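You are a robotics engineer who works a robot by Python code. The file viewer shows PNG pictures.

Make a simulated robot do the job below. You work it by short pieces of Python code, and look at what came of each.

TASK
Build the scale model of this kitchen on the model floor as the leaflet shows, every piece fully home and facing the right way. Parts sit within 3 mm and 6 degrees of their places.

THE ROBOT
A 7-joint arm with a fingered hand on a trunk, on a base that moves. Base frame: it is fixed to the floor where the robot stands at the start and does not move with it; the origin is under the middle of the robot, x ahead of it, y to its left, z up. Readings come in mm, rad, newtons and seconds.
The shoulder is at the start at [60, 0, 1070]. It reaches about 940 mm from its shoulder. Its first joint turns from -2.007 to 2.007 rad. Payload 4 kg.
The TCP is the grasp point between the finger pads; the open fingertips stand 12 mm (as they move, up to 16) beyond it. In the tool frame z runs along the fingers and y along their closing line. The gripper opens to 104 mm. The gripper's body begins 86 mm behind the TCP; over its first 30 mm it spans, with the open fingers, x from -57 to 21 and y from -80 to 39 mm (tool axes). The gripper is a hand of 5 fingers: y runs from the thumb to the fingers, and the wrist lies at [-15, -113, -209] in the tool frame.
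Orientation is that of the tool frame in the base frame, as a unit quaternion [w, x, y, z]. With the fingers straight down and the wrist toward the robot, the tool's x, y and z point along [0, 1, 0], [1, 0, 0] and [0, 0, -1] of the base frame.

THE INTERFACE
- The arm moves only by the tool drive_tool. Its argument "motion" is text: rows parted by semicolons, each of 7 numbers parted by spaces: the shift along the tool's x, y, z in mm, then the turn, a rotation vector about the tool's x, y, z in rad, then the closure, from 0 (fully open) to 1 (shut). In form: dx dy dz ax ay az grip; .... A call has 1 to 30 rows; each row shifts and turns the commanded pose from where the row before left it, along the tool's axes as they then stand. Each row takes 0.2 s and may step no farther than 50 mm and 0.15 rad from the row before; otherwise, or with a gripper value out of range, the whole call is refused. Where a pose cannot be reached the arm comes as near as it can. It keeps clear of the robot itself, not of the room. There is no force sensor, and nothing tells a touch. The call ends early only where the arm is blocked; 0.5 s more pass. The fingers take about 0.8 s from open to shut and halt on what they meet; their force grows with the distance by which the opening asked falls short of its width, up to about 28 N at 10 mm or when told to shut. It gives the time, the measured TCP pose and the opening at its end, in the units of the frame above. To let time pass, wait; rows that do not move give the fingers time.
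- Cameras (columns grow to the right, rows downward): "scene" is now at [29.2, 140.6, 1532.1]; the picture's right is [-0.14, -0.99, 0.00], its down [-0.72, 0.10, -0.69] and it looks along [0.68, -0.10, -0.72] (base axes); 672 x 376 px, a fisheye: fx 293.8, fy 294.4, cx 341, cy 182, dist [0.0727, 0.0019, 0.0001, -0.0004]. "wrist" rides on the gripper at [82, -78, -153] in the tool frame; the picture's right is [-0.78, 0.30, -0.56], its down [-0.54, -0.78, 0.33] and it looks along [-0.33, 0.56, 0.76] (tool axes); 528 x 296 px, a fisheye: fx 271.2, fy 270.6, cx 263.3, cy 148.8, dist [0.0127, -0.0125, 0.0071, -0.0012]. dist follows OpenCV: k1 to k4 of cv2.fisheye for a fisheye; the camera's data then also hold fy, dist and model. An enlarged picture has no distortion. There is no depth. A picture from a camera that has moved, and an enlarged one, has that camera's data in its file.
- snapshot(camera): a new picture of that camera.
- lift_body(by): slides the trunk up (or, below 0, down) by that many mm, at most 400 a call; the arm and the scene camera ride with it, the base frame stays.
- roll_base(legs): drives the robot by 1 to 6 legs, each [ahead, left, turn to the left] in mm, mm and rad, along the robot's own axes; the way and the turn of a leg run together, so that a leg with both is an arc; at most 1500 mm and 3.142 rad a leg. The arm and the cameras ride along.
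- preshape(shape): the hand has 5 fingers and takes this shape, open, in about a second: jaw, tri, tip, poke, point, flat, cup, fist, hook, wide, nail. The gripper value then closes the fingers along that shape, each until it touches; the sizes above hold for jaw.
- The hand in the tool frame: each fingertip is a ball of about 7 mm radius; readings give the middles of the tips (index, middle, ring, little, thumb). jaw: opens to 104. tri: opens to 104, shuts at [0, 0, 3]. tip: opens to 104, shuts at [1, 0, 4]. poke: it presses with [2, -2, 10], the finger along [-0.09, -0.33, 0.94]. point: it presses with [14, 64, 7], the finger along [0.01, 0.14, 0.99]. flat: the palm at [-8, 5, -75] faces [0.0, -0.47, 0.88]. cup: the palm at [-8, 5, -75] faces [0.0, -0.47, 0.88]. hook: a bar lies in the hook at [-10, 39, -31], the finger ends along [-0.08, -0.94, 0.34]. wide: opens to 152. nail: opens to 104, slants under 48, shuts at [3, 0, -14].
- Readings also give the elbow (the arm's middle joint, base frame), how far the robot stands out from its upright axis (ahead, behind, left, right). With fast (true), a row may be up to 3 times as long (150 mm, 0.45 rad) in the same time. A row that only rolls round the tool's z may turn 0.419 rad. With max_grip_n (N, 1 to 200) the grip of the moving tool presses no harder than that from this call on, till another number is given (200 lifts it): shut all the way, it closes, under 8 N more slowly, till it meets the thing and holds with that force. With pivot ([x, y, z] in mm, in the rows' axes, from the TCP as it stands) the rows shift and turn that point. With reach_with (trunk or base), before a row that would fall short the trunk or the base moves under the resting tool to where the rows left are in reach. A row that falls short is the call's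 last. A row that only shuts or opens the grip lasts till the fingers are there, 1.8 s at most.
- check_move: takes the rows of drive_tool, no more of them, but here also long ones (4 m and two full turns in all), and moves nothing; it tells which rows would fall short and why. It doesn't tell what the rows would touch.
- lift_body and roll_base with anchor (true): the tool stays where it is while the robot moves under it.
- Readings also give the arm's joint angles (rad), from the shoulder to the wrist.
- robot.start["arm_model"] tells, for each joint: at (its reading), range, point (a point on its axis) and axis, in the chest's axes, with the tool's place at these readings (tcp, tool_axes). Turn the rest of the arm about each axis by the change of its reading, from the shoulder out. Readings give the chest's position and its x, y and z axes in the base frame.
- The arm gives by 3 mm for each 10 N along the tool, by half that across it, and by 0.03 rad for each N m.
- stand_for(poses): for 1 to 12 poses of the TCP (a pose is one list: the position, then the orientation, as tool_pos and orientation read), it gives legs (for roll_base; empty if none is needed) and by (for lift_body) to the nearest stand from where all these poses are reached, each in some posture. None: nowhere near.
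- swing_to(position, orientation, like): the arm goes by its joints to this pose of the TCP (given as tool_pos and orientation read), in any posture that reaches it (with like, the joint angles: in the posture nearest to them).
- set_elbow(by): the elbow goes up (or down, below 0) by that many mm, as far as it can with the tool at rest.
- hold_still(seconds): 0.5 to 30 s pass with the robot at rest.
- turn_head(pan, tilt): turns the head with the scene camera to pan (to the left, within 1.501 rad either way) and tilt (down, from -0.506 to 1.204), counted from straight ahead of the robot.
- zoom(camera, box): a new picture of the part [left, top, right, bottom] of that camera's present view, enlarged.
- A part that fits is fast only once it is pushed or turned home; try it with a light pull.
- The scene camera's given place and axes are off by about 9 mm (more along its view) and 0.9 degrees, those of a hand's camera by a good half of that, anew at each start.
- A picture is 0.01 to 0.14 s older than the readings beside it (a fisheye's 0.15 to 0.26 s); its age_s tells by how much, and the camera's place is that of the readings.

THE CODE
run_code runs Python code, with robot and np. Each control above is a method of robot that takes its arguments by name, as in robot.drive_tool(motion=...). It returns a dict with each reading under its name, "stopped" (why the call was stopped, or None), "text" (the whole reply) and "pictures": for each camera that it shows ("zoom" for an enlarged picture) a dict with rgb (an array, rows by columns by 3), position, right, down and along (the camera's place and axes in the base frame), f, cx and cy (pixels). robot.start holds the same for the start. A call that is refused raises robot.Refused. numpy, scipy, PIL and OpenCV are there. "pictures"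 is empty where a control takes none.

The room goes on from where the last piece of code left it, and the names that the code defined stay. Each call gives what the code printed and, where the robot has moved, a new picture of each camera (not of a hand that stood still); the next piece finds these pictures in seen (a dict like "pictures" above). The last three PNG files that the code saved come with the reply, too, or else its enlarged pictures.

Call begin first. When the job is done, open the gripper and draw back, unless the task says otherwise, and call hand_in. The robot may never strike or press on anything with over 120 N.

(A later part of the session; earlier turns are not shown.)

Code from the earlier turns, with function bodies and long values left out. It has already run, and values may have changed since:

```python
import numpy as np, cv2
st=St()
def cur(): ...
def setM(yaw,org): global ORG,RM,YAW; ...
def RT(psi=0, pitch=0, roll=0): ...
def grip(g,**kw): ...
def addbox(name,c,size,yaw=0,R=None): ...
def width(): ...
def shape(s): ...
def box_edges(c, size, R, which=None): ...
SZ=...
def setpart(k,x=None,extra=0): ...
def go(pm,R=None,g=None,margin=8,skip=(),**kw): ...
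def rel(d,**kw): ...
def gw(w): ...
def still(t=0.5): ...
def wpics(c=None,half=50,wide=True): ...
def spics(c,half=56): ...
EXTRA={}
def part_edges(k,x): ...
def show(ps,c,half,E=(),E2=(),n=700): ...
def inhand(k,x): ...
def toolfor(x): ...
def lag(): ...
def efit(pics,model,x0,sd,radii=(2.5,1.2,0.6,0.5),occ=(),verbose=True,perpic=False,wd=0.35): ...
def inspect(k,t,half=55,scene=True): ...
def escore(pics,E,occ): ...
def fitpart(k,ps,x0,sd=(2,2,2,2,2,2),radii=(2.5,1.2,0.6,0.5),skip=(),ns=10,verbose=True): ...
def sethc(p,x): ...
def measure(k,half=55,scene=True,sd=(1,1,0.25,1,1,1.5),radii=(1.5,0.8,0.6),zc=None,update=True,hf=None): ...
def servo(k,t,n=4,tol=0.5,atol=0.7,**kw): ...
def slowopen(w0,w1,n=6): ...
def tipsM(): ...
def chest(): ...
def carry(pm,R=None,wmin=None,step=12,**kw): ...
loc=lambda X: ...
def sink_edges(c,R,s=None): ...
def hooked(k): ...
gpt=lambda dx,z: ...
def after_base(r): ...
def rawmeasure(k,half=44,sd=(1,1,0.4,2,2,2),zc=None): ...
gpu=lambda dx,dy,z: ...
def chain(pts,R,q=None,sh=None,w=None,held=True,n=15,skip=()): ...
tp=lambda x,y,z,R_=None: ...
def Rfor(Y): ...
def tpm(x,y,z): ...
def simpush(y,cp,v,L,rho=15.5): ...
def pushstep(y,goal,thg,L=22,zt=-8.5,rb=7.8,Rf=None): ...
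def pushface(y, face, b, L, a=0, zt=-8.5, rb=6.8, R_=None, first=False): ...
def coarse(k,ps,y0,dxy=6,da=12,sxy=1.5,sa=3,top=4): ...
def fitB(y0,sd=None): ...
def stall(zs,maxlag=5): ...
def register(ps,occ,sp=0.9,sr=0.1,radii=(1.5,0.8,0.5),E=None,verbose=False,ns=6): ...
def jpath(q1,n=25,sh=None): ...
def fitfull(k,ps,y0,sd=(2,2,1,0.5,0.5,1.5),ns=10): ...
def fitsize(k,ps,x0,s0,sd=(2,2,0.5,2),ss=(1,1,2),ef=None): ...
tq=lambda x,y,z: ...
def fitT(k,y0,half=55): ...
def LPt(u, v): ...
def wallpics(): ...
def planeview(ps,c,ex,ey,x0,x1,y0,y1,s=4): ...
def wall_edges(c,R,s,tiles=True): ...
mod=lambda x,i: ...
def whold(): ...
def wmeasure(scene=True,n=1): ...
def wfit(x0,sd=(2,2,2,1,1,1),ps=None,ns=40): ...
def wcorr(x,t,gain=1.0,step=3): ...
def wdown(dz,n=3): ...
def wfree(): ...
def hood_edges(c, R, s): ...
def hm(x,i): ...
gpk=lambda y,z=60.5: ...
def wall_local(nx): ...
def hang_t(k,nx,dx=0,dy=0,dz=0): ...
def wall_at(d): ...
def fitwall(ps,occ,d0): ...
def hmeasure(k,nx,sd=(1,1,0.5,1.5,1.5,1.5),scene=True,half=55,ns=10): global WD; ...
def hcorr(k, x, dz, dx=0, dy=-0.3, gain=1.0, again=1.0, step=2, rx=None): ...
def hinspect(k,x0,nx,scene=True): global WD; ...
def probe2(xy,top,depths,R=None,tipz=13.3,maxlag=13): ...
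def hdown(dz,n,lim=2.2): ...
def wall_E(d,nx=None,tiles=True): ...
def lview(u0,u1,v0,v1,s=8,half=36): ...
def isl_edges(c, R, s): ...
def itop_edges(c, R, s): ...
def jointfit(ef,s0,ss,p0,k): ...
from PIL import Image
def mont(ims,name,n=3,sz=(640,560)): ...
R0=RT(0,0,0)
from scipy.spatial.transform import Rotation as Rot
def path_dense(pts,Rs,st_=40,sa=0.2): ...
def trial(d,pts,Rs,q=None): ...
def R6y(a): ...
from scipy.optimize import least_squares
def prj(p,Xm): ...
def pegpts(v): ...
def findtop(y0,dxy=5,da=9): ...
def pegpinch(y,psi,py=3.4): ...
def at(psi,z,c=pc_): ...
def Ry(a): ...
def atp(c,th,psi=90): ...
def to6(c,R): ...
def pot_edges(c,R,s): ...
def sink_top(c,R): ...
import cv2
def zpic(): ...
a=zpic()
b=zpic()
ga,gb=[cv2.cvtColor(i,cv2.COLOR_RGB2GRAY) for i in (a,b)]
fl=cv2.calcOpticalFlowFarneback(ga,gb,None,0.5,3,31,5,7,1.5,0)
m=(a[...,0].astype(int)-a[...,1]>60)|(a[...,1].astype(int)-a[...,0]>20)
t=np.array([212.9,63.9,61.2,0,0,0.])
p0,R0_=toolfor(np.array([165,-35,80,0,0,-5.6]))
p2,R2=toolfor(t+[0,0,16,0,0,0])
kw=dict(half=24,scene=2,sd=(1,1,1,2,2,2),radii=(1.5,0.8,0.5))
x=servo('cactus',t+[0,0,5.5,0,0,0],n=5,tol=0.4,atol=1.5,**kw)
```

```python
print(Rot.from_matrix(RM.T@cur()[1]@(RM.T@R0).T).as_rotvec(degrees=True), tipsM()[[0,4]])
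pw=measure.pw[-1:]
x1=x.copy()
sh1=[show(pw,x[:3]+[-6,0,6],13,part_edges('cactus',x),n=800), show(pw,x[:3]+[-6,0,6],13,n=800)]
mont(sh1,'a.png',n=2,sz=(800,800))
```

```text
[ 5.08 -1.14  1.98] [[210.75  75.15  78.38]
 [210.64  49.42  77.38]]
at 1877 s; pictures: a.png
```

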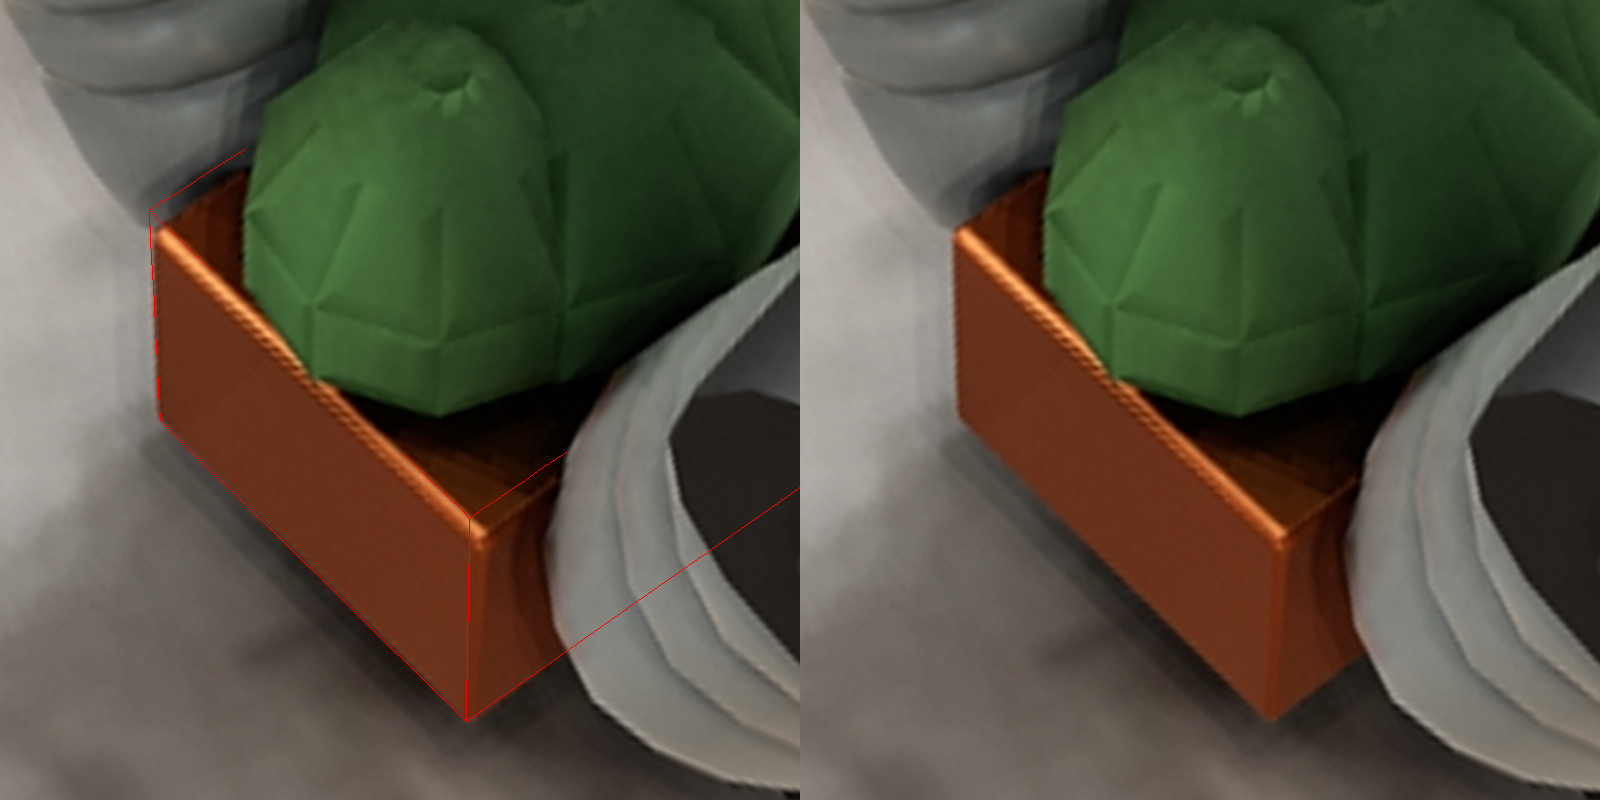

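```python
SZ['cactus']=(19.7,15.9,10.9)
xx=fitpart('cactus',measure.pw[-1:]+measure.ps,x+np.array([0,0,0,4,-0.5,0]),sd=(1,1,1,1,1,1.5),radii=(0.8,0.5,0.4)); print(xx)
sethc(measure.pw[-1],xx); inhand('cactus',xx)
kw=dict(half=24,scene=2,sd=(1,1,1,0.15,0.15,0.6),radii=(1.2,0.7,0.5))
x=servo('cactus',t+[0,0,5.5,0,0,0],n=4,tol=0.4,atol=1.5,**kw); print(x-t,lag(),width())
print(Rot.from_matrix(RM.T@cur()[1]@(RM.T@R0).T).as_rotvec(degrees=True))
mont([show(measure.pw[-1:],x[:3]+[-6,0,6],13,part_edges('cactus',x),n=800),show(measure.ps,x[:3]+[0,0,6],18,part_edges('cactus',x),n=800)],'a.png',n=2,sz=(800,800))
```

```text
fit cactus [212.76  63.55  67.35   2.34   0.37   1.77] n 62 med 0.08 score 2.55
[212.76  63.55  67.35   2.34   0.37   1.77]
meas [212.95  63.16  66.71  -0.2    0.01   0.24] moved in hand [ 0.35 -0.61 -0.01 -0.01 -0.03  0.39] n 65 med 0.08
   err [ 0.05 -0.74  0.01 -0.2   0.01  0.24] lag [-0.6  -0.13  0.09]
meas [212.54  63.69  67.19   0.43  -0.04   0.17] moved in hand [-0.53 -0.1   0.32  0.08  0.01 -0.3 ] n 63 med 0.12
   err [-0.36 -0.21  0.49  0.43 -0.04  0.17] lag [-1.09 -0.9   1.7 ]
[-0.36 -0.21  5.99  0.43 -0.04  0.17] [-1.09 -0.9   1.7 ] 12.3
[ 3.03 -1.86  0.17]
at 1879 s; pictures: scene, wrist, a.png
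```

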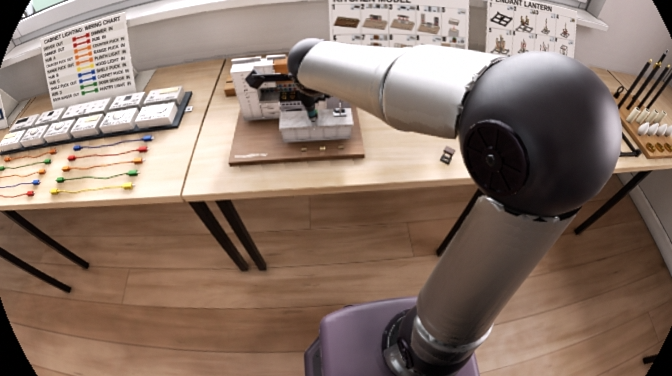

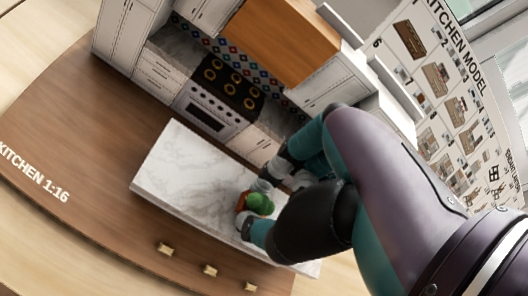

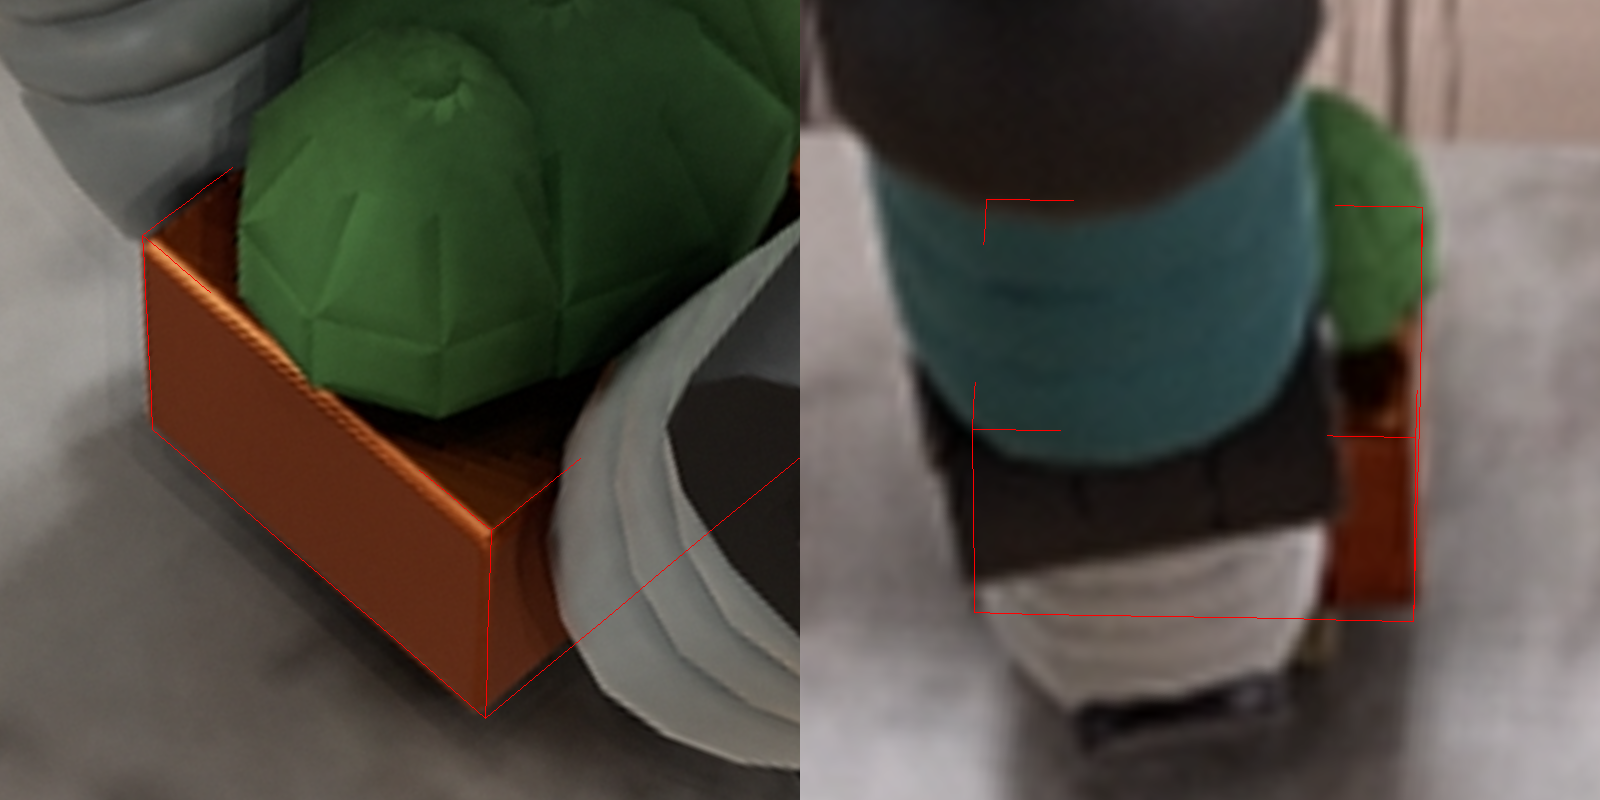

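```python
for dz in (-2,-1.5,-1.5,-1.2,-1.2):
    rel([0,0,dz],quiet=True,chk=False,step=2); still()
    x=measure('cactus',**kw); print('   ',x-t,lag(),width())
    if lag()[2]>2.6 or x[2]-t[2]<0.5: break
```

```text
meas [212.48  63.62  64.16   0.34  -0.09  -0.18] moved in hand [-0.1  -0.11  0.32  0.   -0.   -0.15] n 66 med 0.09
    [-0.42 -0.28  2.96  0.34 -0.09 -0.18] [-1.05  0.02 -0.6 ] 12.3
meas [212.39  63.17  63.08   0.22  -0.13   0.14] moved in hand [-0.15 -0.12 -0.15 -0.04 -0.06  0.3 ] n 69 med 0.14
    [-0.51 -0.73  1.88  0.22 -0.13  0.14] [-0.67 -0.9   0.6 ] 12.3
meas [212.52  63.2   62.47   0.19  -0.27   0.35] moved in hand [ 0.07  0.21  0.16  0.01 -0.16  0.23] n 56 med 0.11
    [-0.38 -0.7   1.27  0.19 -0.27  0.35] [-2.26 -1.42  0.2 ] 12.3
meas [212.46  62.61  62.82   0.39  -0.26   0.8 ] moved in hand [ 0.06  0.42 -0.05  0.03 -0.15  0.34] n 52 med 0.15
    [-0.44 -1.29  1.62  0.39 -0.26  0.8 ] [-2.24 -1.73  1.2 ] 12.3
meas [212.68  62.98  62.45   0.41  -0.27  -0.64] moved in hand [ 0.3   0.29 -0.33  0.01 -0.03 -1.48] n 55 med 0.08
    [-0.22 -0.92  1.25  0.41 -0.27 -0.64] [-2.38 -1.49  2.4 ] 12.3
at 1885 s; pictures: scene, wrist, a.png
```

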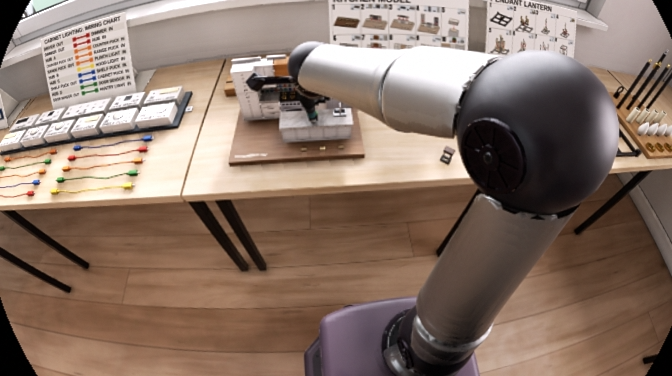

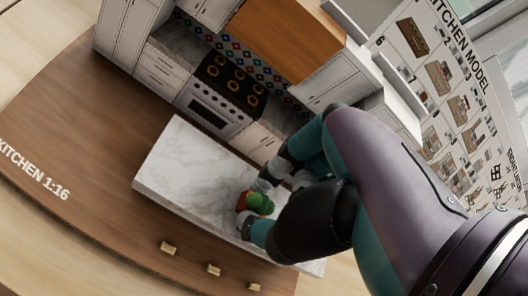

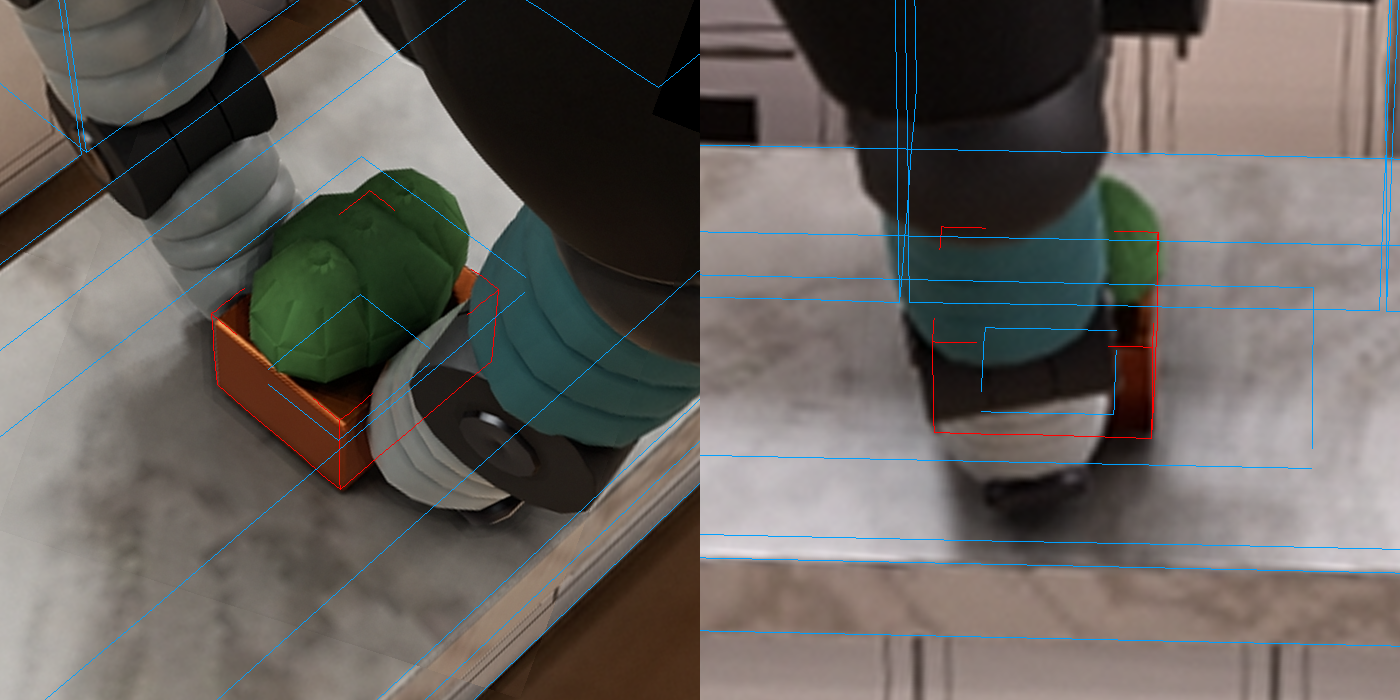

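```python
rel([-0.8,-0.5,1.5],quiet=True,chk=False,step=2); print(lag())
slowopen(11,28,n=6); st.hold=None
rel([0,0,35],step=5,quiet=True); rel([20,-8,0],quiet=True); still()
x=inspect('cactus',t,half=22); print(x)
```

```text
[-1.51 -1.11  0.9 ]
fit cactus [212.59  63.46  61.83  -0.94   0.03   0.07] n 196 med 0.10 score 2.59
   off [-0.31 -0.44  0.63 -0.94  0.03  0.07]
[212.59  63.46  61.83  -0.94   0.03   0.07]
at 1891 s; pictures: scene, wrist, a.png
```

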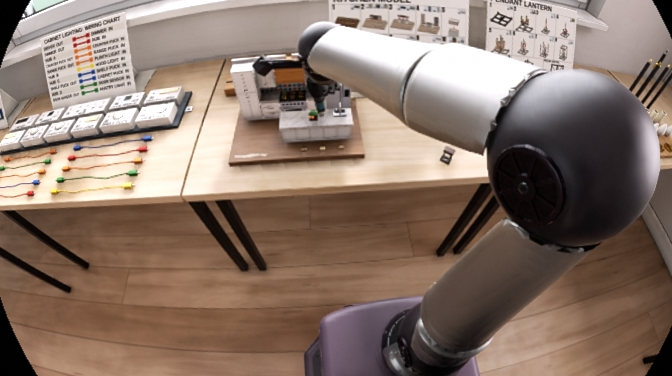

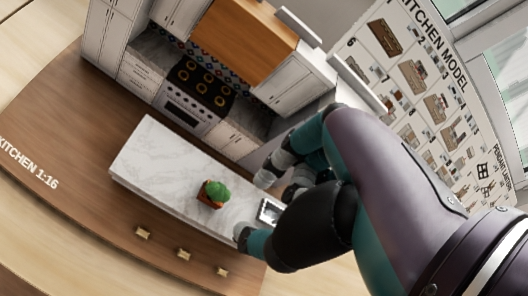

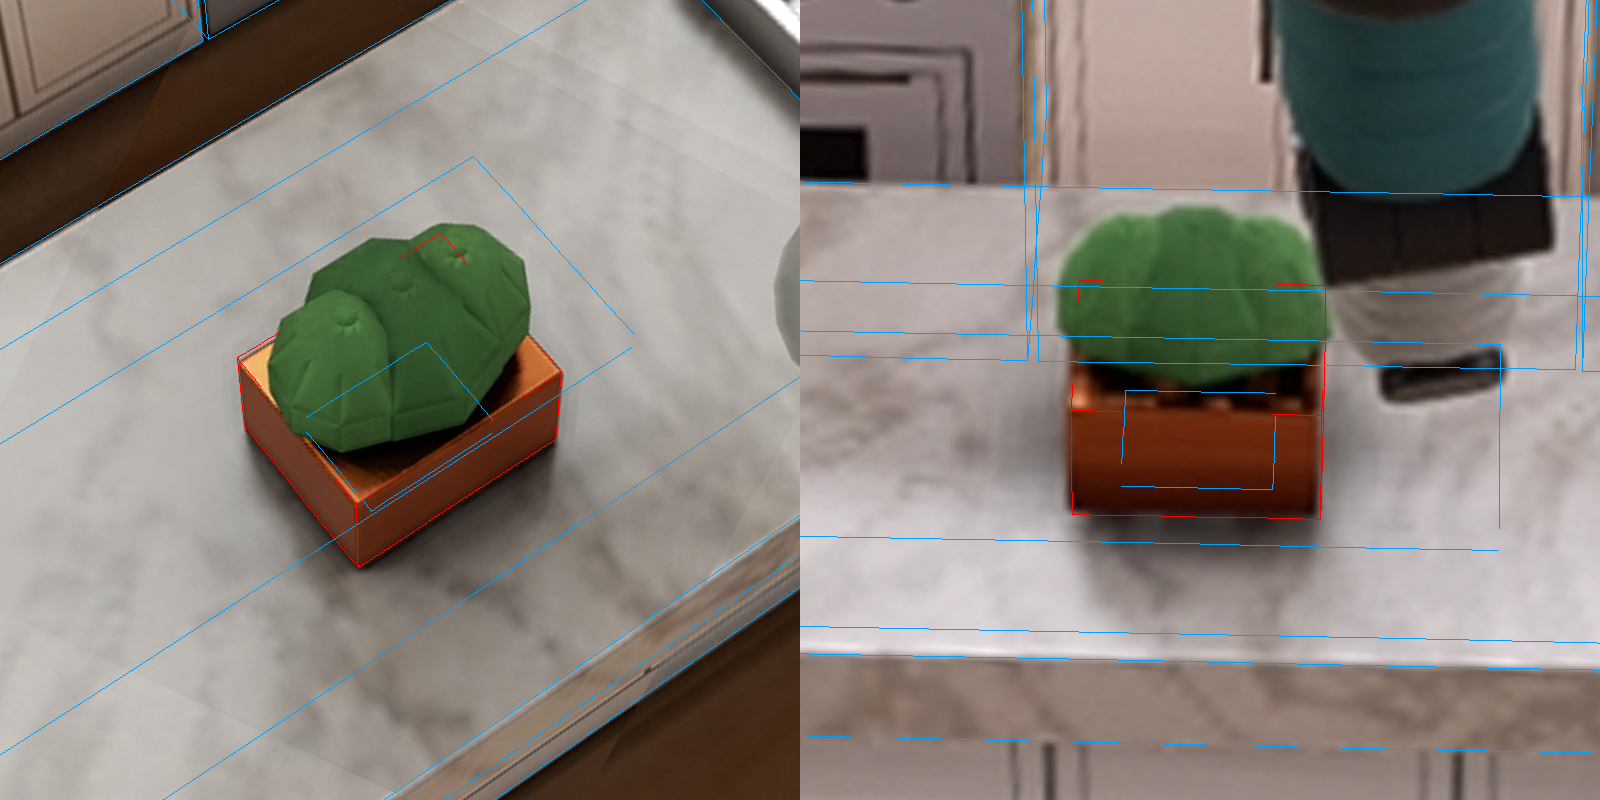

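```python
setpart('cactus',[212.7,63.7,61.2,0,19.7,15.9,10.9]); addbox('cacplant',[212.7,63.7,79],(21,16,15),0)
go([240,40,150],R0,quiet=True)
shape('tri'); grip(gw(50))
cc=np.array([535,-18,0.])
SV=[]
for p_,psi in [([600,20,110],0),([545,10,60],0),([520,-10,60],-45),([530,-10,60],50)]:
    R=RT(psi,0,0)
    go(p_,R,quiet=True); still()
    SV.append(wpics(cc,34,wide=False))
SV.append(spics(cc,30))
mont([show(ps[-1:],cc,32,n=640) for ps in SV],'a.png',n=3,sz=(640,640))
```

```text
at 1905 s; pictures: scene, wrist, a.png
```

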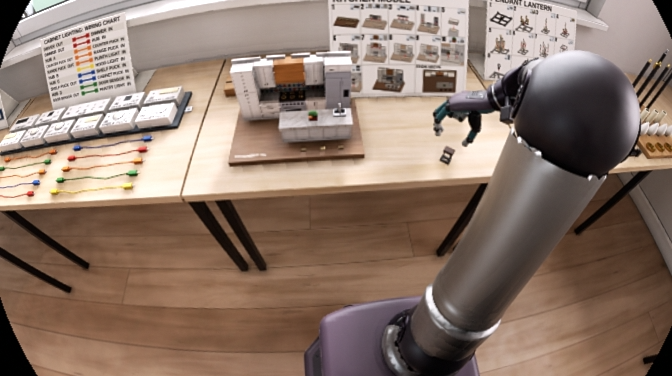

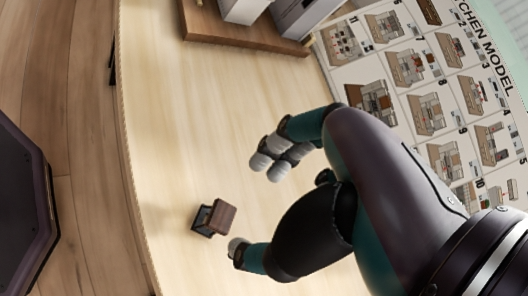

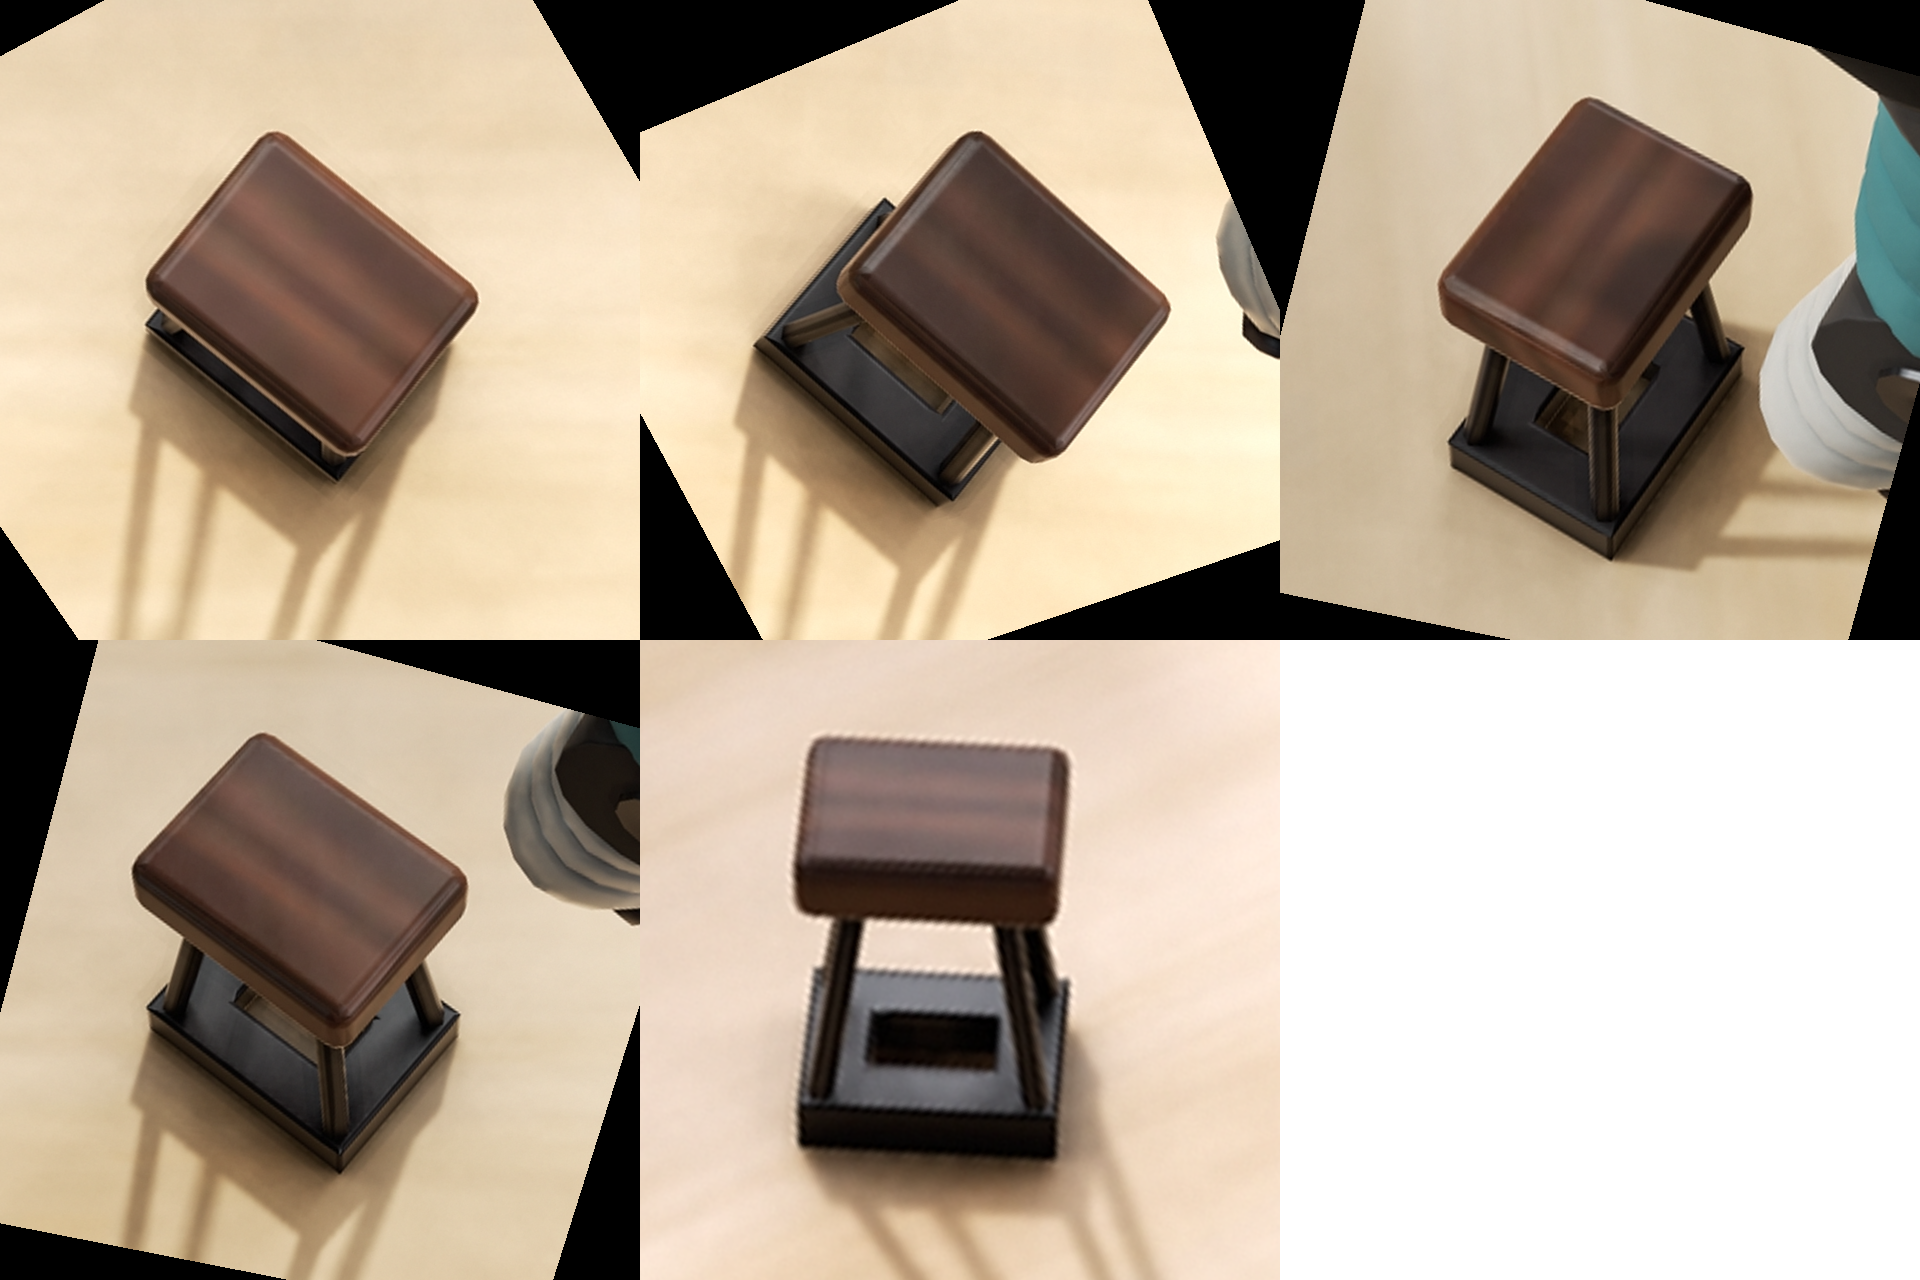

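```python
def stool_edges(c,R,s):
    bw,bd,bh,sw,sd_,z0,z1=s
    out=[]
    for e in box_edges(c,np.array([bw,bd,bh]),R):
        if e[4][0]=='t': out.append((e[0],e[1],e[3],e[3],e[4]))
        else: out.append(e)
    for e in box_edges(c+R@np.array([0,0,z0]),np.array([sw,sd_,z1-z0]),R):
        a,b=e[0],e[1]; u=(b-a)/np.linalg.norm(b-a)
        if e[4][0]=='v': continue
        out.append((a+2.2*u,b-2.2*u,*e[2:]))
    return out
ps=[v[-1] for v in SV[:4]]
def model(v): return stool_edges(np.r_[v[:2],-18],R6y(v[2]),v[3:])
best=None
for dx in (-2,0,2):
  for dy in (-3,0,3):
    for h in (37,40):
        xx=efit(ps,model,np.array([534+dx,-19+dy,-39,26,22,5.5,25.5,19.5,h-7,h]),(3,3,4,1.5,1.5,1,1.5,1.5,3,3),radii=(3,1.5,0.8),verbose=False)
        sc=efit.med/len(efit.r)
        if best is None or sc<best[0]: best=(sc,xx,efit.med,len(efit.r))
print(best); v=best[1]
mont([show([p],np.r_[v[:2],0],30,model(v),n=640) for p in ps],'a.png',n=2,sz=(640,640))
```

```text
(np.float64(0.000273078672753387), array([534.62, -18.05, -39.13,  25.2 ,  19.65,   2.9 ,  25.39,  20.  ,  29.5 ,  35.03]), np.float64(0.13599317903118674), 498)
at 1905 s; pictures: a.png
```

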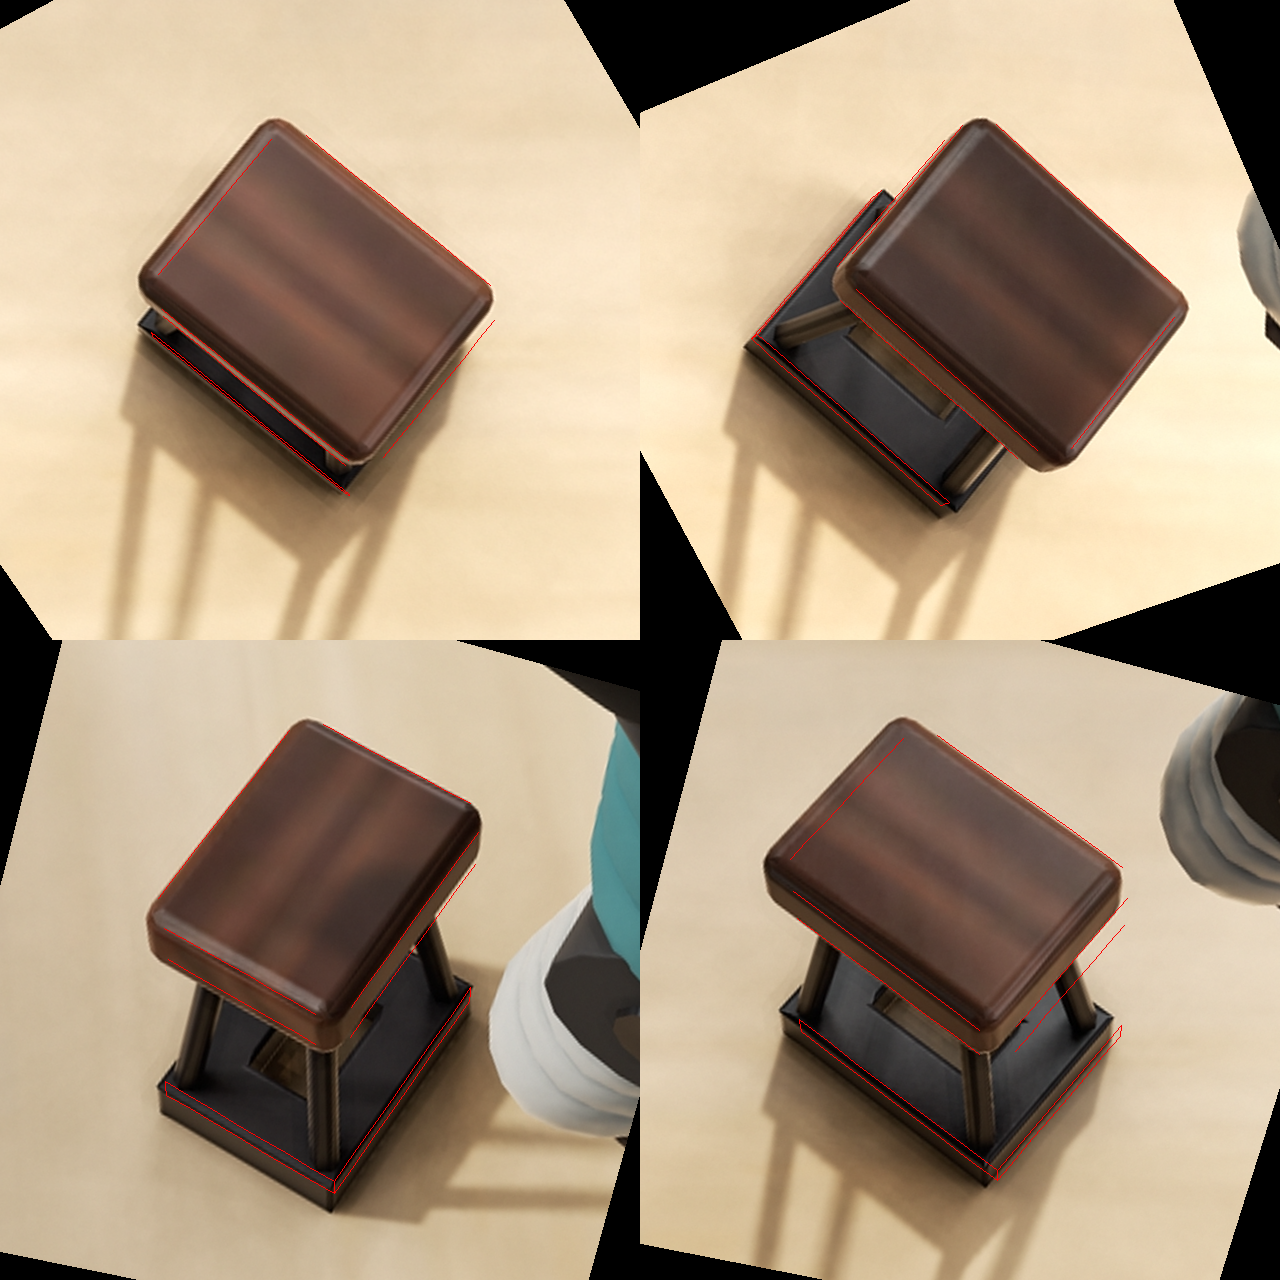

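```python
rng=np.random.default_rng(0)
ims=[];RS=[]
for p in [SV[1][-1],SV[2][-1],SV[3][-1]]:
    best=None
    for i in range(24):
        v0=np.array([533.5,-17.5,-39,26,21.5,6,25.5,20,29.5,36])+rng.normal(0,1,10)*[1.8,1.8,1,0.5,0.7,0.6,0.4,0.4,1.2,1.2]
        xx=efit([p],model,v0,(3,3,3,1.5,1.5,1,1.5,1.5,3,3),radii=(2,1.0,0.6),verbose=False)
        sc=-escore([p],model(xx),()) if False else efit.med/len(efit.r)**2
        if best is None or sc<best[0]: best=(sc,xx,efit.med,len(efit.r))
    print(best[1:]); v=best[1]; RS.append(v)
    ims.append(show([p],np.r_[v[:2],0],28,model(v),n=640))
mont(ims,'a.png',n=3,sz=(640,640)); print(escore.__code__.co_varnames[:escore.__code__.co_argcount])
```

```text
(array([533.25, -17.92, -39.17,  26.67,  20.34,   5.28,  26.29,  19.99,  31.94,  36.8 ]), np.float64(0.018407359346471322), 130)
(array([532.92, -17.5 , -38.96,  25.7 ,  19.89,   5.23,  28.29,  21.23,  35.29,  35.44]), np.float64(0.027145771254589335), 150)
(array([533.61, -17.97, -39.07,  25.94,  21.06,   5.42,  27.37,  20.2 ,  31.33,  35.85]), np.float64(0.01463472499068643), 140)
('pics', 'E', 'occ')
at 1905 s; pictures: a.png
```

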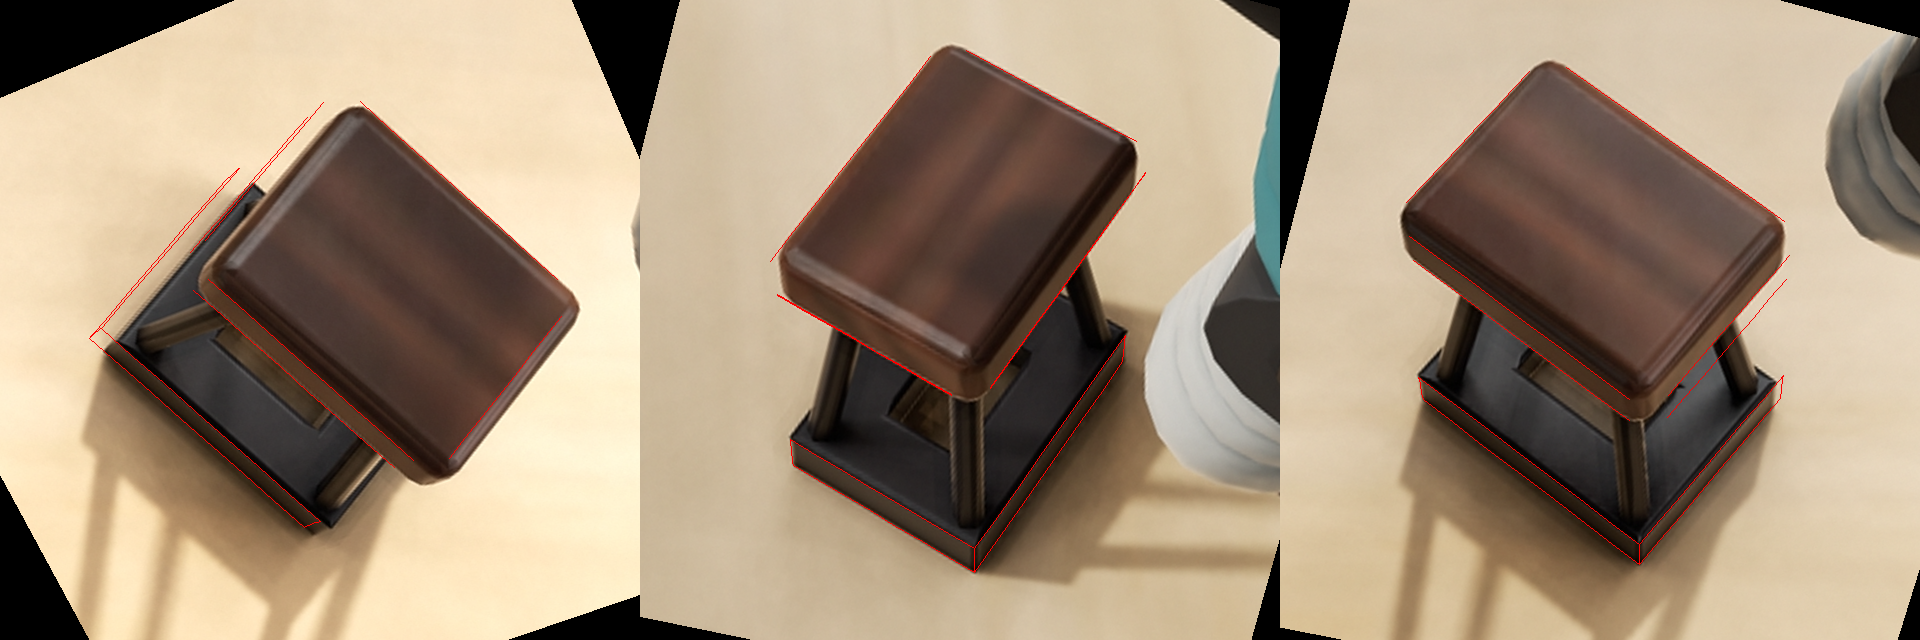

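```python
mont([Image.fromarray(SV[2][-1]['rgb']),Image.fromarray(SV[3][-1]['rgb'])],'a.png',n=2,sz=(1056,1056))
im=Image.open('a.png'); a=np.asarray(im).astype(float)/255
Image.fromarray((a**0.65*255).astype('uint8')).save('a.png')
```

```text
at 1905 s; pictures: none, as the robot has not moved
```

```python
a=np.hstack([np.asarray(Image.fromarray(SV[i][-1]['rgb']).resize((1056,1056),Image.LANCZOS)) for i in (2,3)]).astype(float)/255
Image.fromarray((a**0.65*255).astype('uint8')).save('st1.png')
```

```text
at 1905 s; pictures: none, as the robot has not moved
```

```python
Image.fromarray((a[:,:1056]**0.65*255).astype('uint8')).save('st1.png'); Image.fromarray((a[:,1056:]**0.65*255).astype('uint8')).save('st2.png')
```

```text
at 1905 s; pictures: st1.png, st2.png
```

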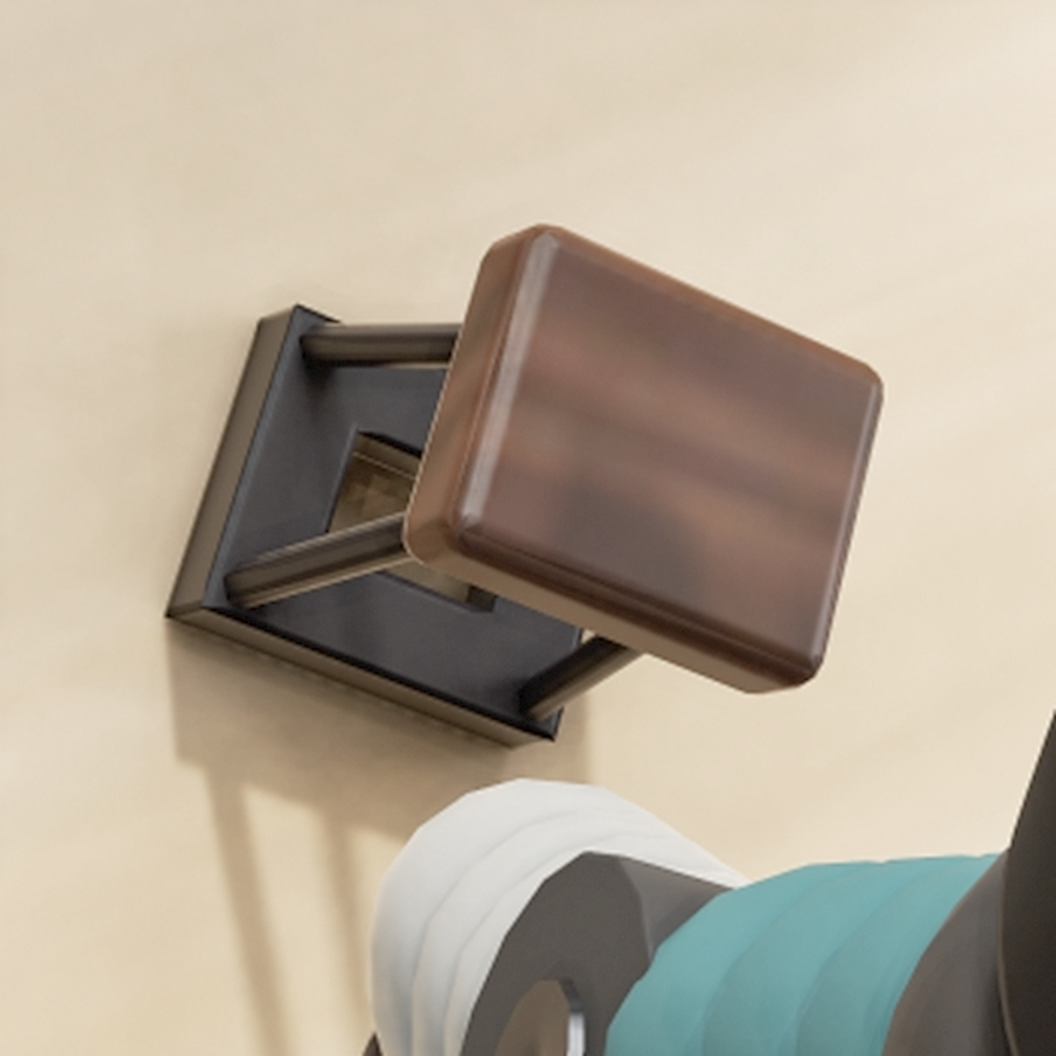

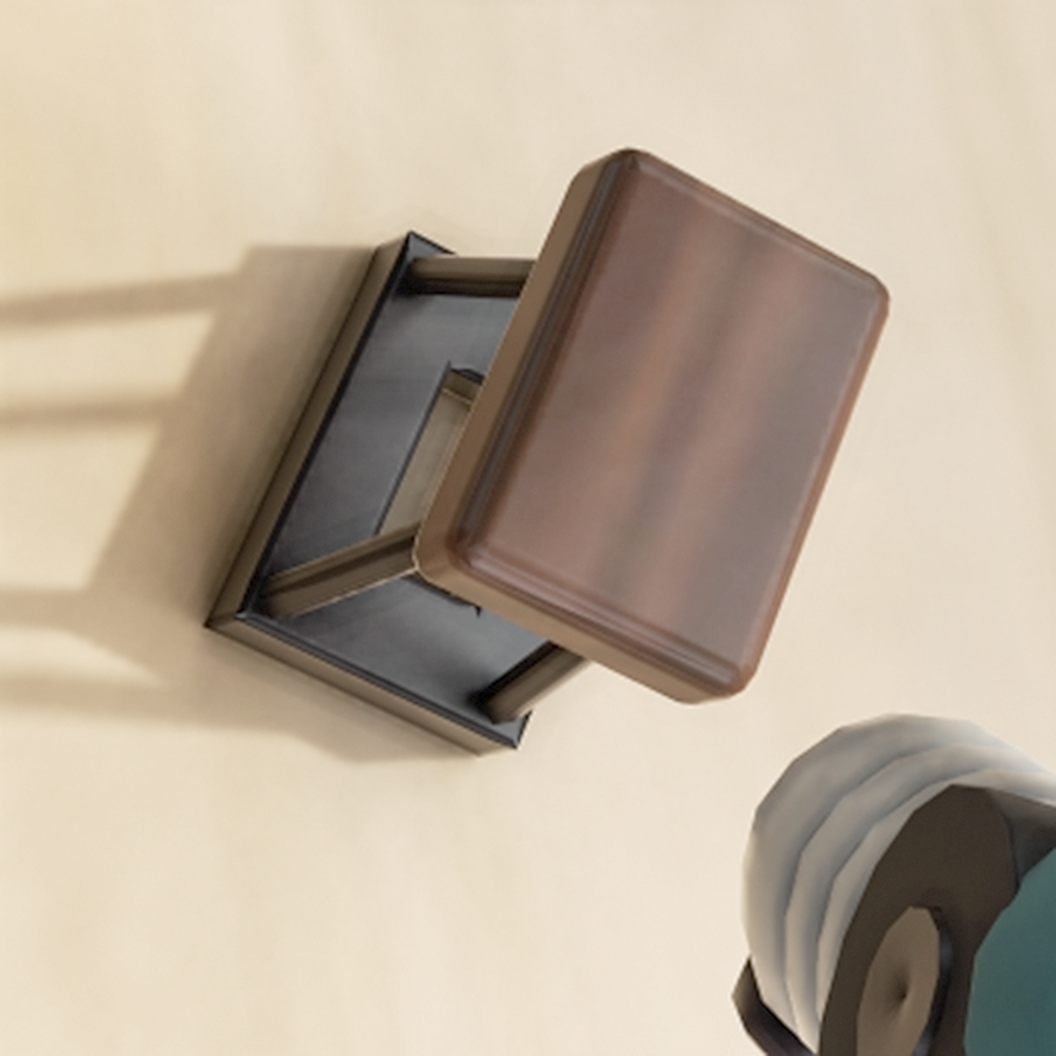

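```python
def sres(v):
    bw,bd,bh,sw,sd_,z0,z1,yaw=v[:8]; Rz=R6y(yaw); r=[]
    for j,(p,pts,lines) in enumerate([
     (SV[2][-1],[((-1,1,1),(299,304)),((-1,1,0),(260,320)),((-1,-1,1),(203,604)),((-1,-1,0),(166,616)),((1,-1,1),(555,739)),((1,-1,0),(515,747))],
       [(((-1,1,1),(1,1,1)),[(600,243),(820,345)]),(((1,-1,1),(1,1,1)),[(878,430),(830,620)]),(((-1,-1,0),(1,-1,0)),[(470,585),(700,675)]),(((-1,-1,0),(-1,1,0)),[(468,300),(418,480)])]),
     (SV[3][-1],[((-1,-1,1),(411,232)),((-1,-1,0),(378,247)),((1,-1,1),(240,614)),((1,-1,0),(206,626)),((1,1,1),(517,748)),((1,1,0),(480,755))],
       [(((-1,-1,1),(-1,1,1)),[(690,171),(840,255)]),(((-1,1,1),(1,1,1)),[(872,360),(775,620)]),(((1,-1,0),(1,1,0)),[(470,600),(650,688)]),(((-1,-1,0),(1,-1,0)),[(555,220),(435,500)])])]):
        o_=np.r_[v[8+2*j:10+2*j],-18]
        for s_,uv in pts: r+=list(prj(p,o_+Rz@np.array([s_[0]*bw/2,s_[1]*bd/2,s_[2]*bh]))-(np.array(uv)/2-0.25))
        for (s0,s1),uvs in lines:
            A,B=[prj(p,o_+Rz@np.array([s_[0]*sw/2,s_[1]*sd_/2,z1 if s_[2] else z0])) for s_ in (s0,s1)]
            n=np.array([-(B-A)[1],(B-A)[0]]); n/=np.linalg.norm(n)
            for uv in uvs: r.append((np.array(uv)/2-0.25-A)@n)
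    r.append((z1-z0-6)*1.0)
    return np.array(r)
s=least_squares(sres,[26,20,5.3,25.5,19.5,30,36,-39,533,-18,533,-18]); print(s.x,np.abs(s.fun).max())
SS=s.x[:7].copy()
def stool_edges(c,R,s=None):
    bw,bd,bh,sw,sd_,z0,z1=SS if s is None else s
    out=[]
    for e in box_edges(c,np.array([bw,bd,bh]),R):
        if e[4][0]=='t': out.append((e[0],e[1],e[3],e[3],e[4]))
        else: out.append(e)
    for e in box_edges(c+R@np.array([0,0,z0]),np.array([sw,sd_,z1-z0]),R):
        a,b=e[0],e[1]; u=(b-a)/np.linalg.norm(b-a)
        if e[4] in ('tB','tR','bF','bL'): out.append((a+2.2*u,b-2.2*u,*e[2:]))
    return out
for k in ('stoolA','stoolB','stoolC'): EXTRA[k]=stool_edges; SZ[k]=(SS[3]+0.8,SS[4]+0.8,SS[6]+0.4)
y=fitpart('stoolC',[SV[2][-1]],np.r_[s.x[8:10],-18,0,0,s.x[7]],sd=(1,1,0.02,0,0,1))
show([SV[2][-1]],y[:3]+[0,0,18],28,part_edges('stoolC',y),n=700).save('a.png')
```

```text
[ 25.92  19.82   5.81  25.83  19.7   32.18  37.42 -39.03 533.13 -17.58 533.2  -18.16] 1.8252226176319675
fit stoolC [532.96 -17.57 -18.     0.     0.   -38.98] n 120 med 0.06 score 2.92
at 1905 s; pictures: a.png
```

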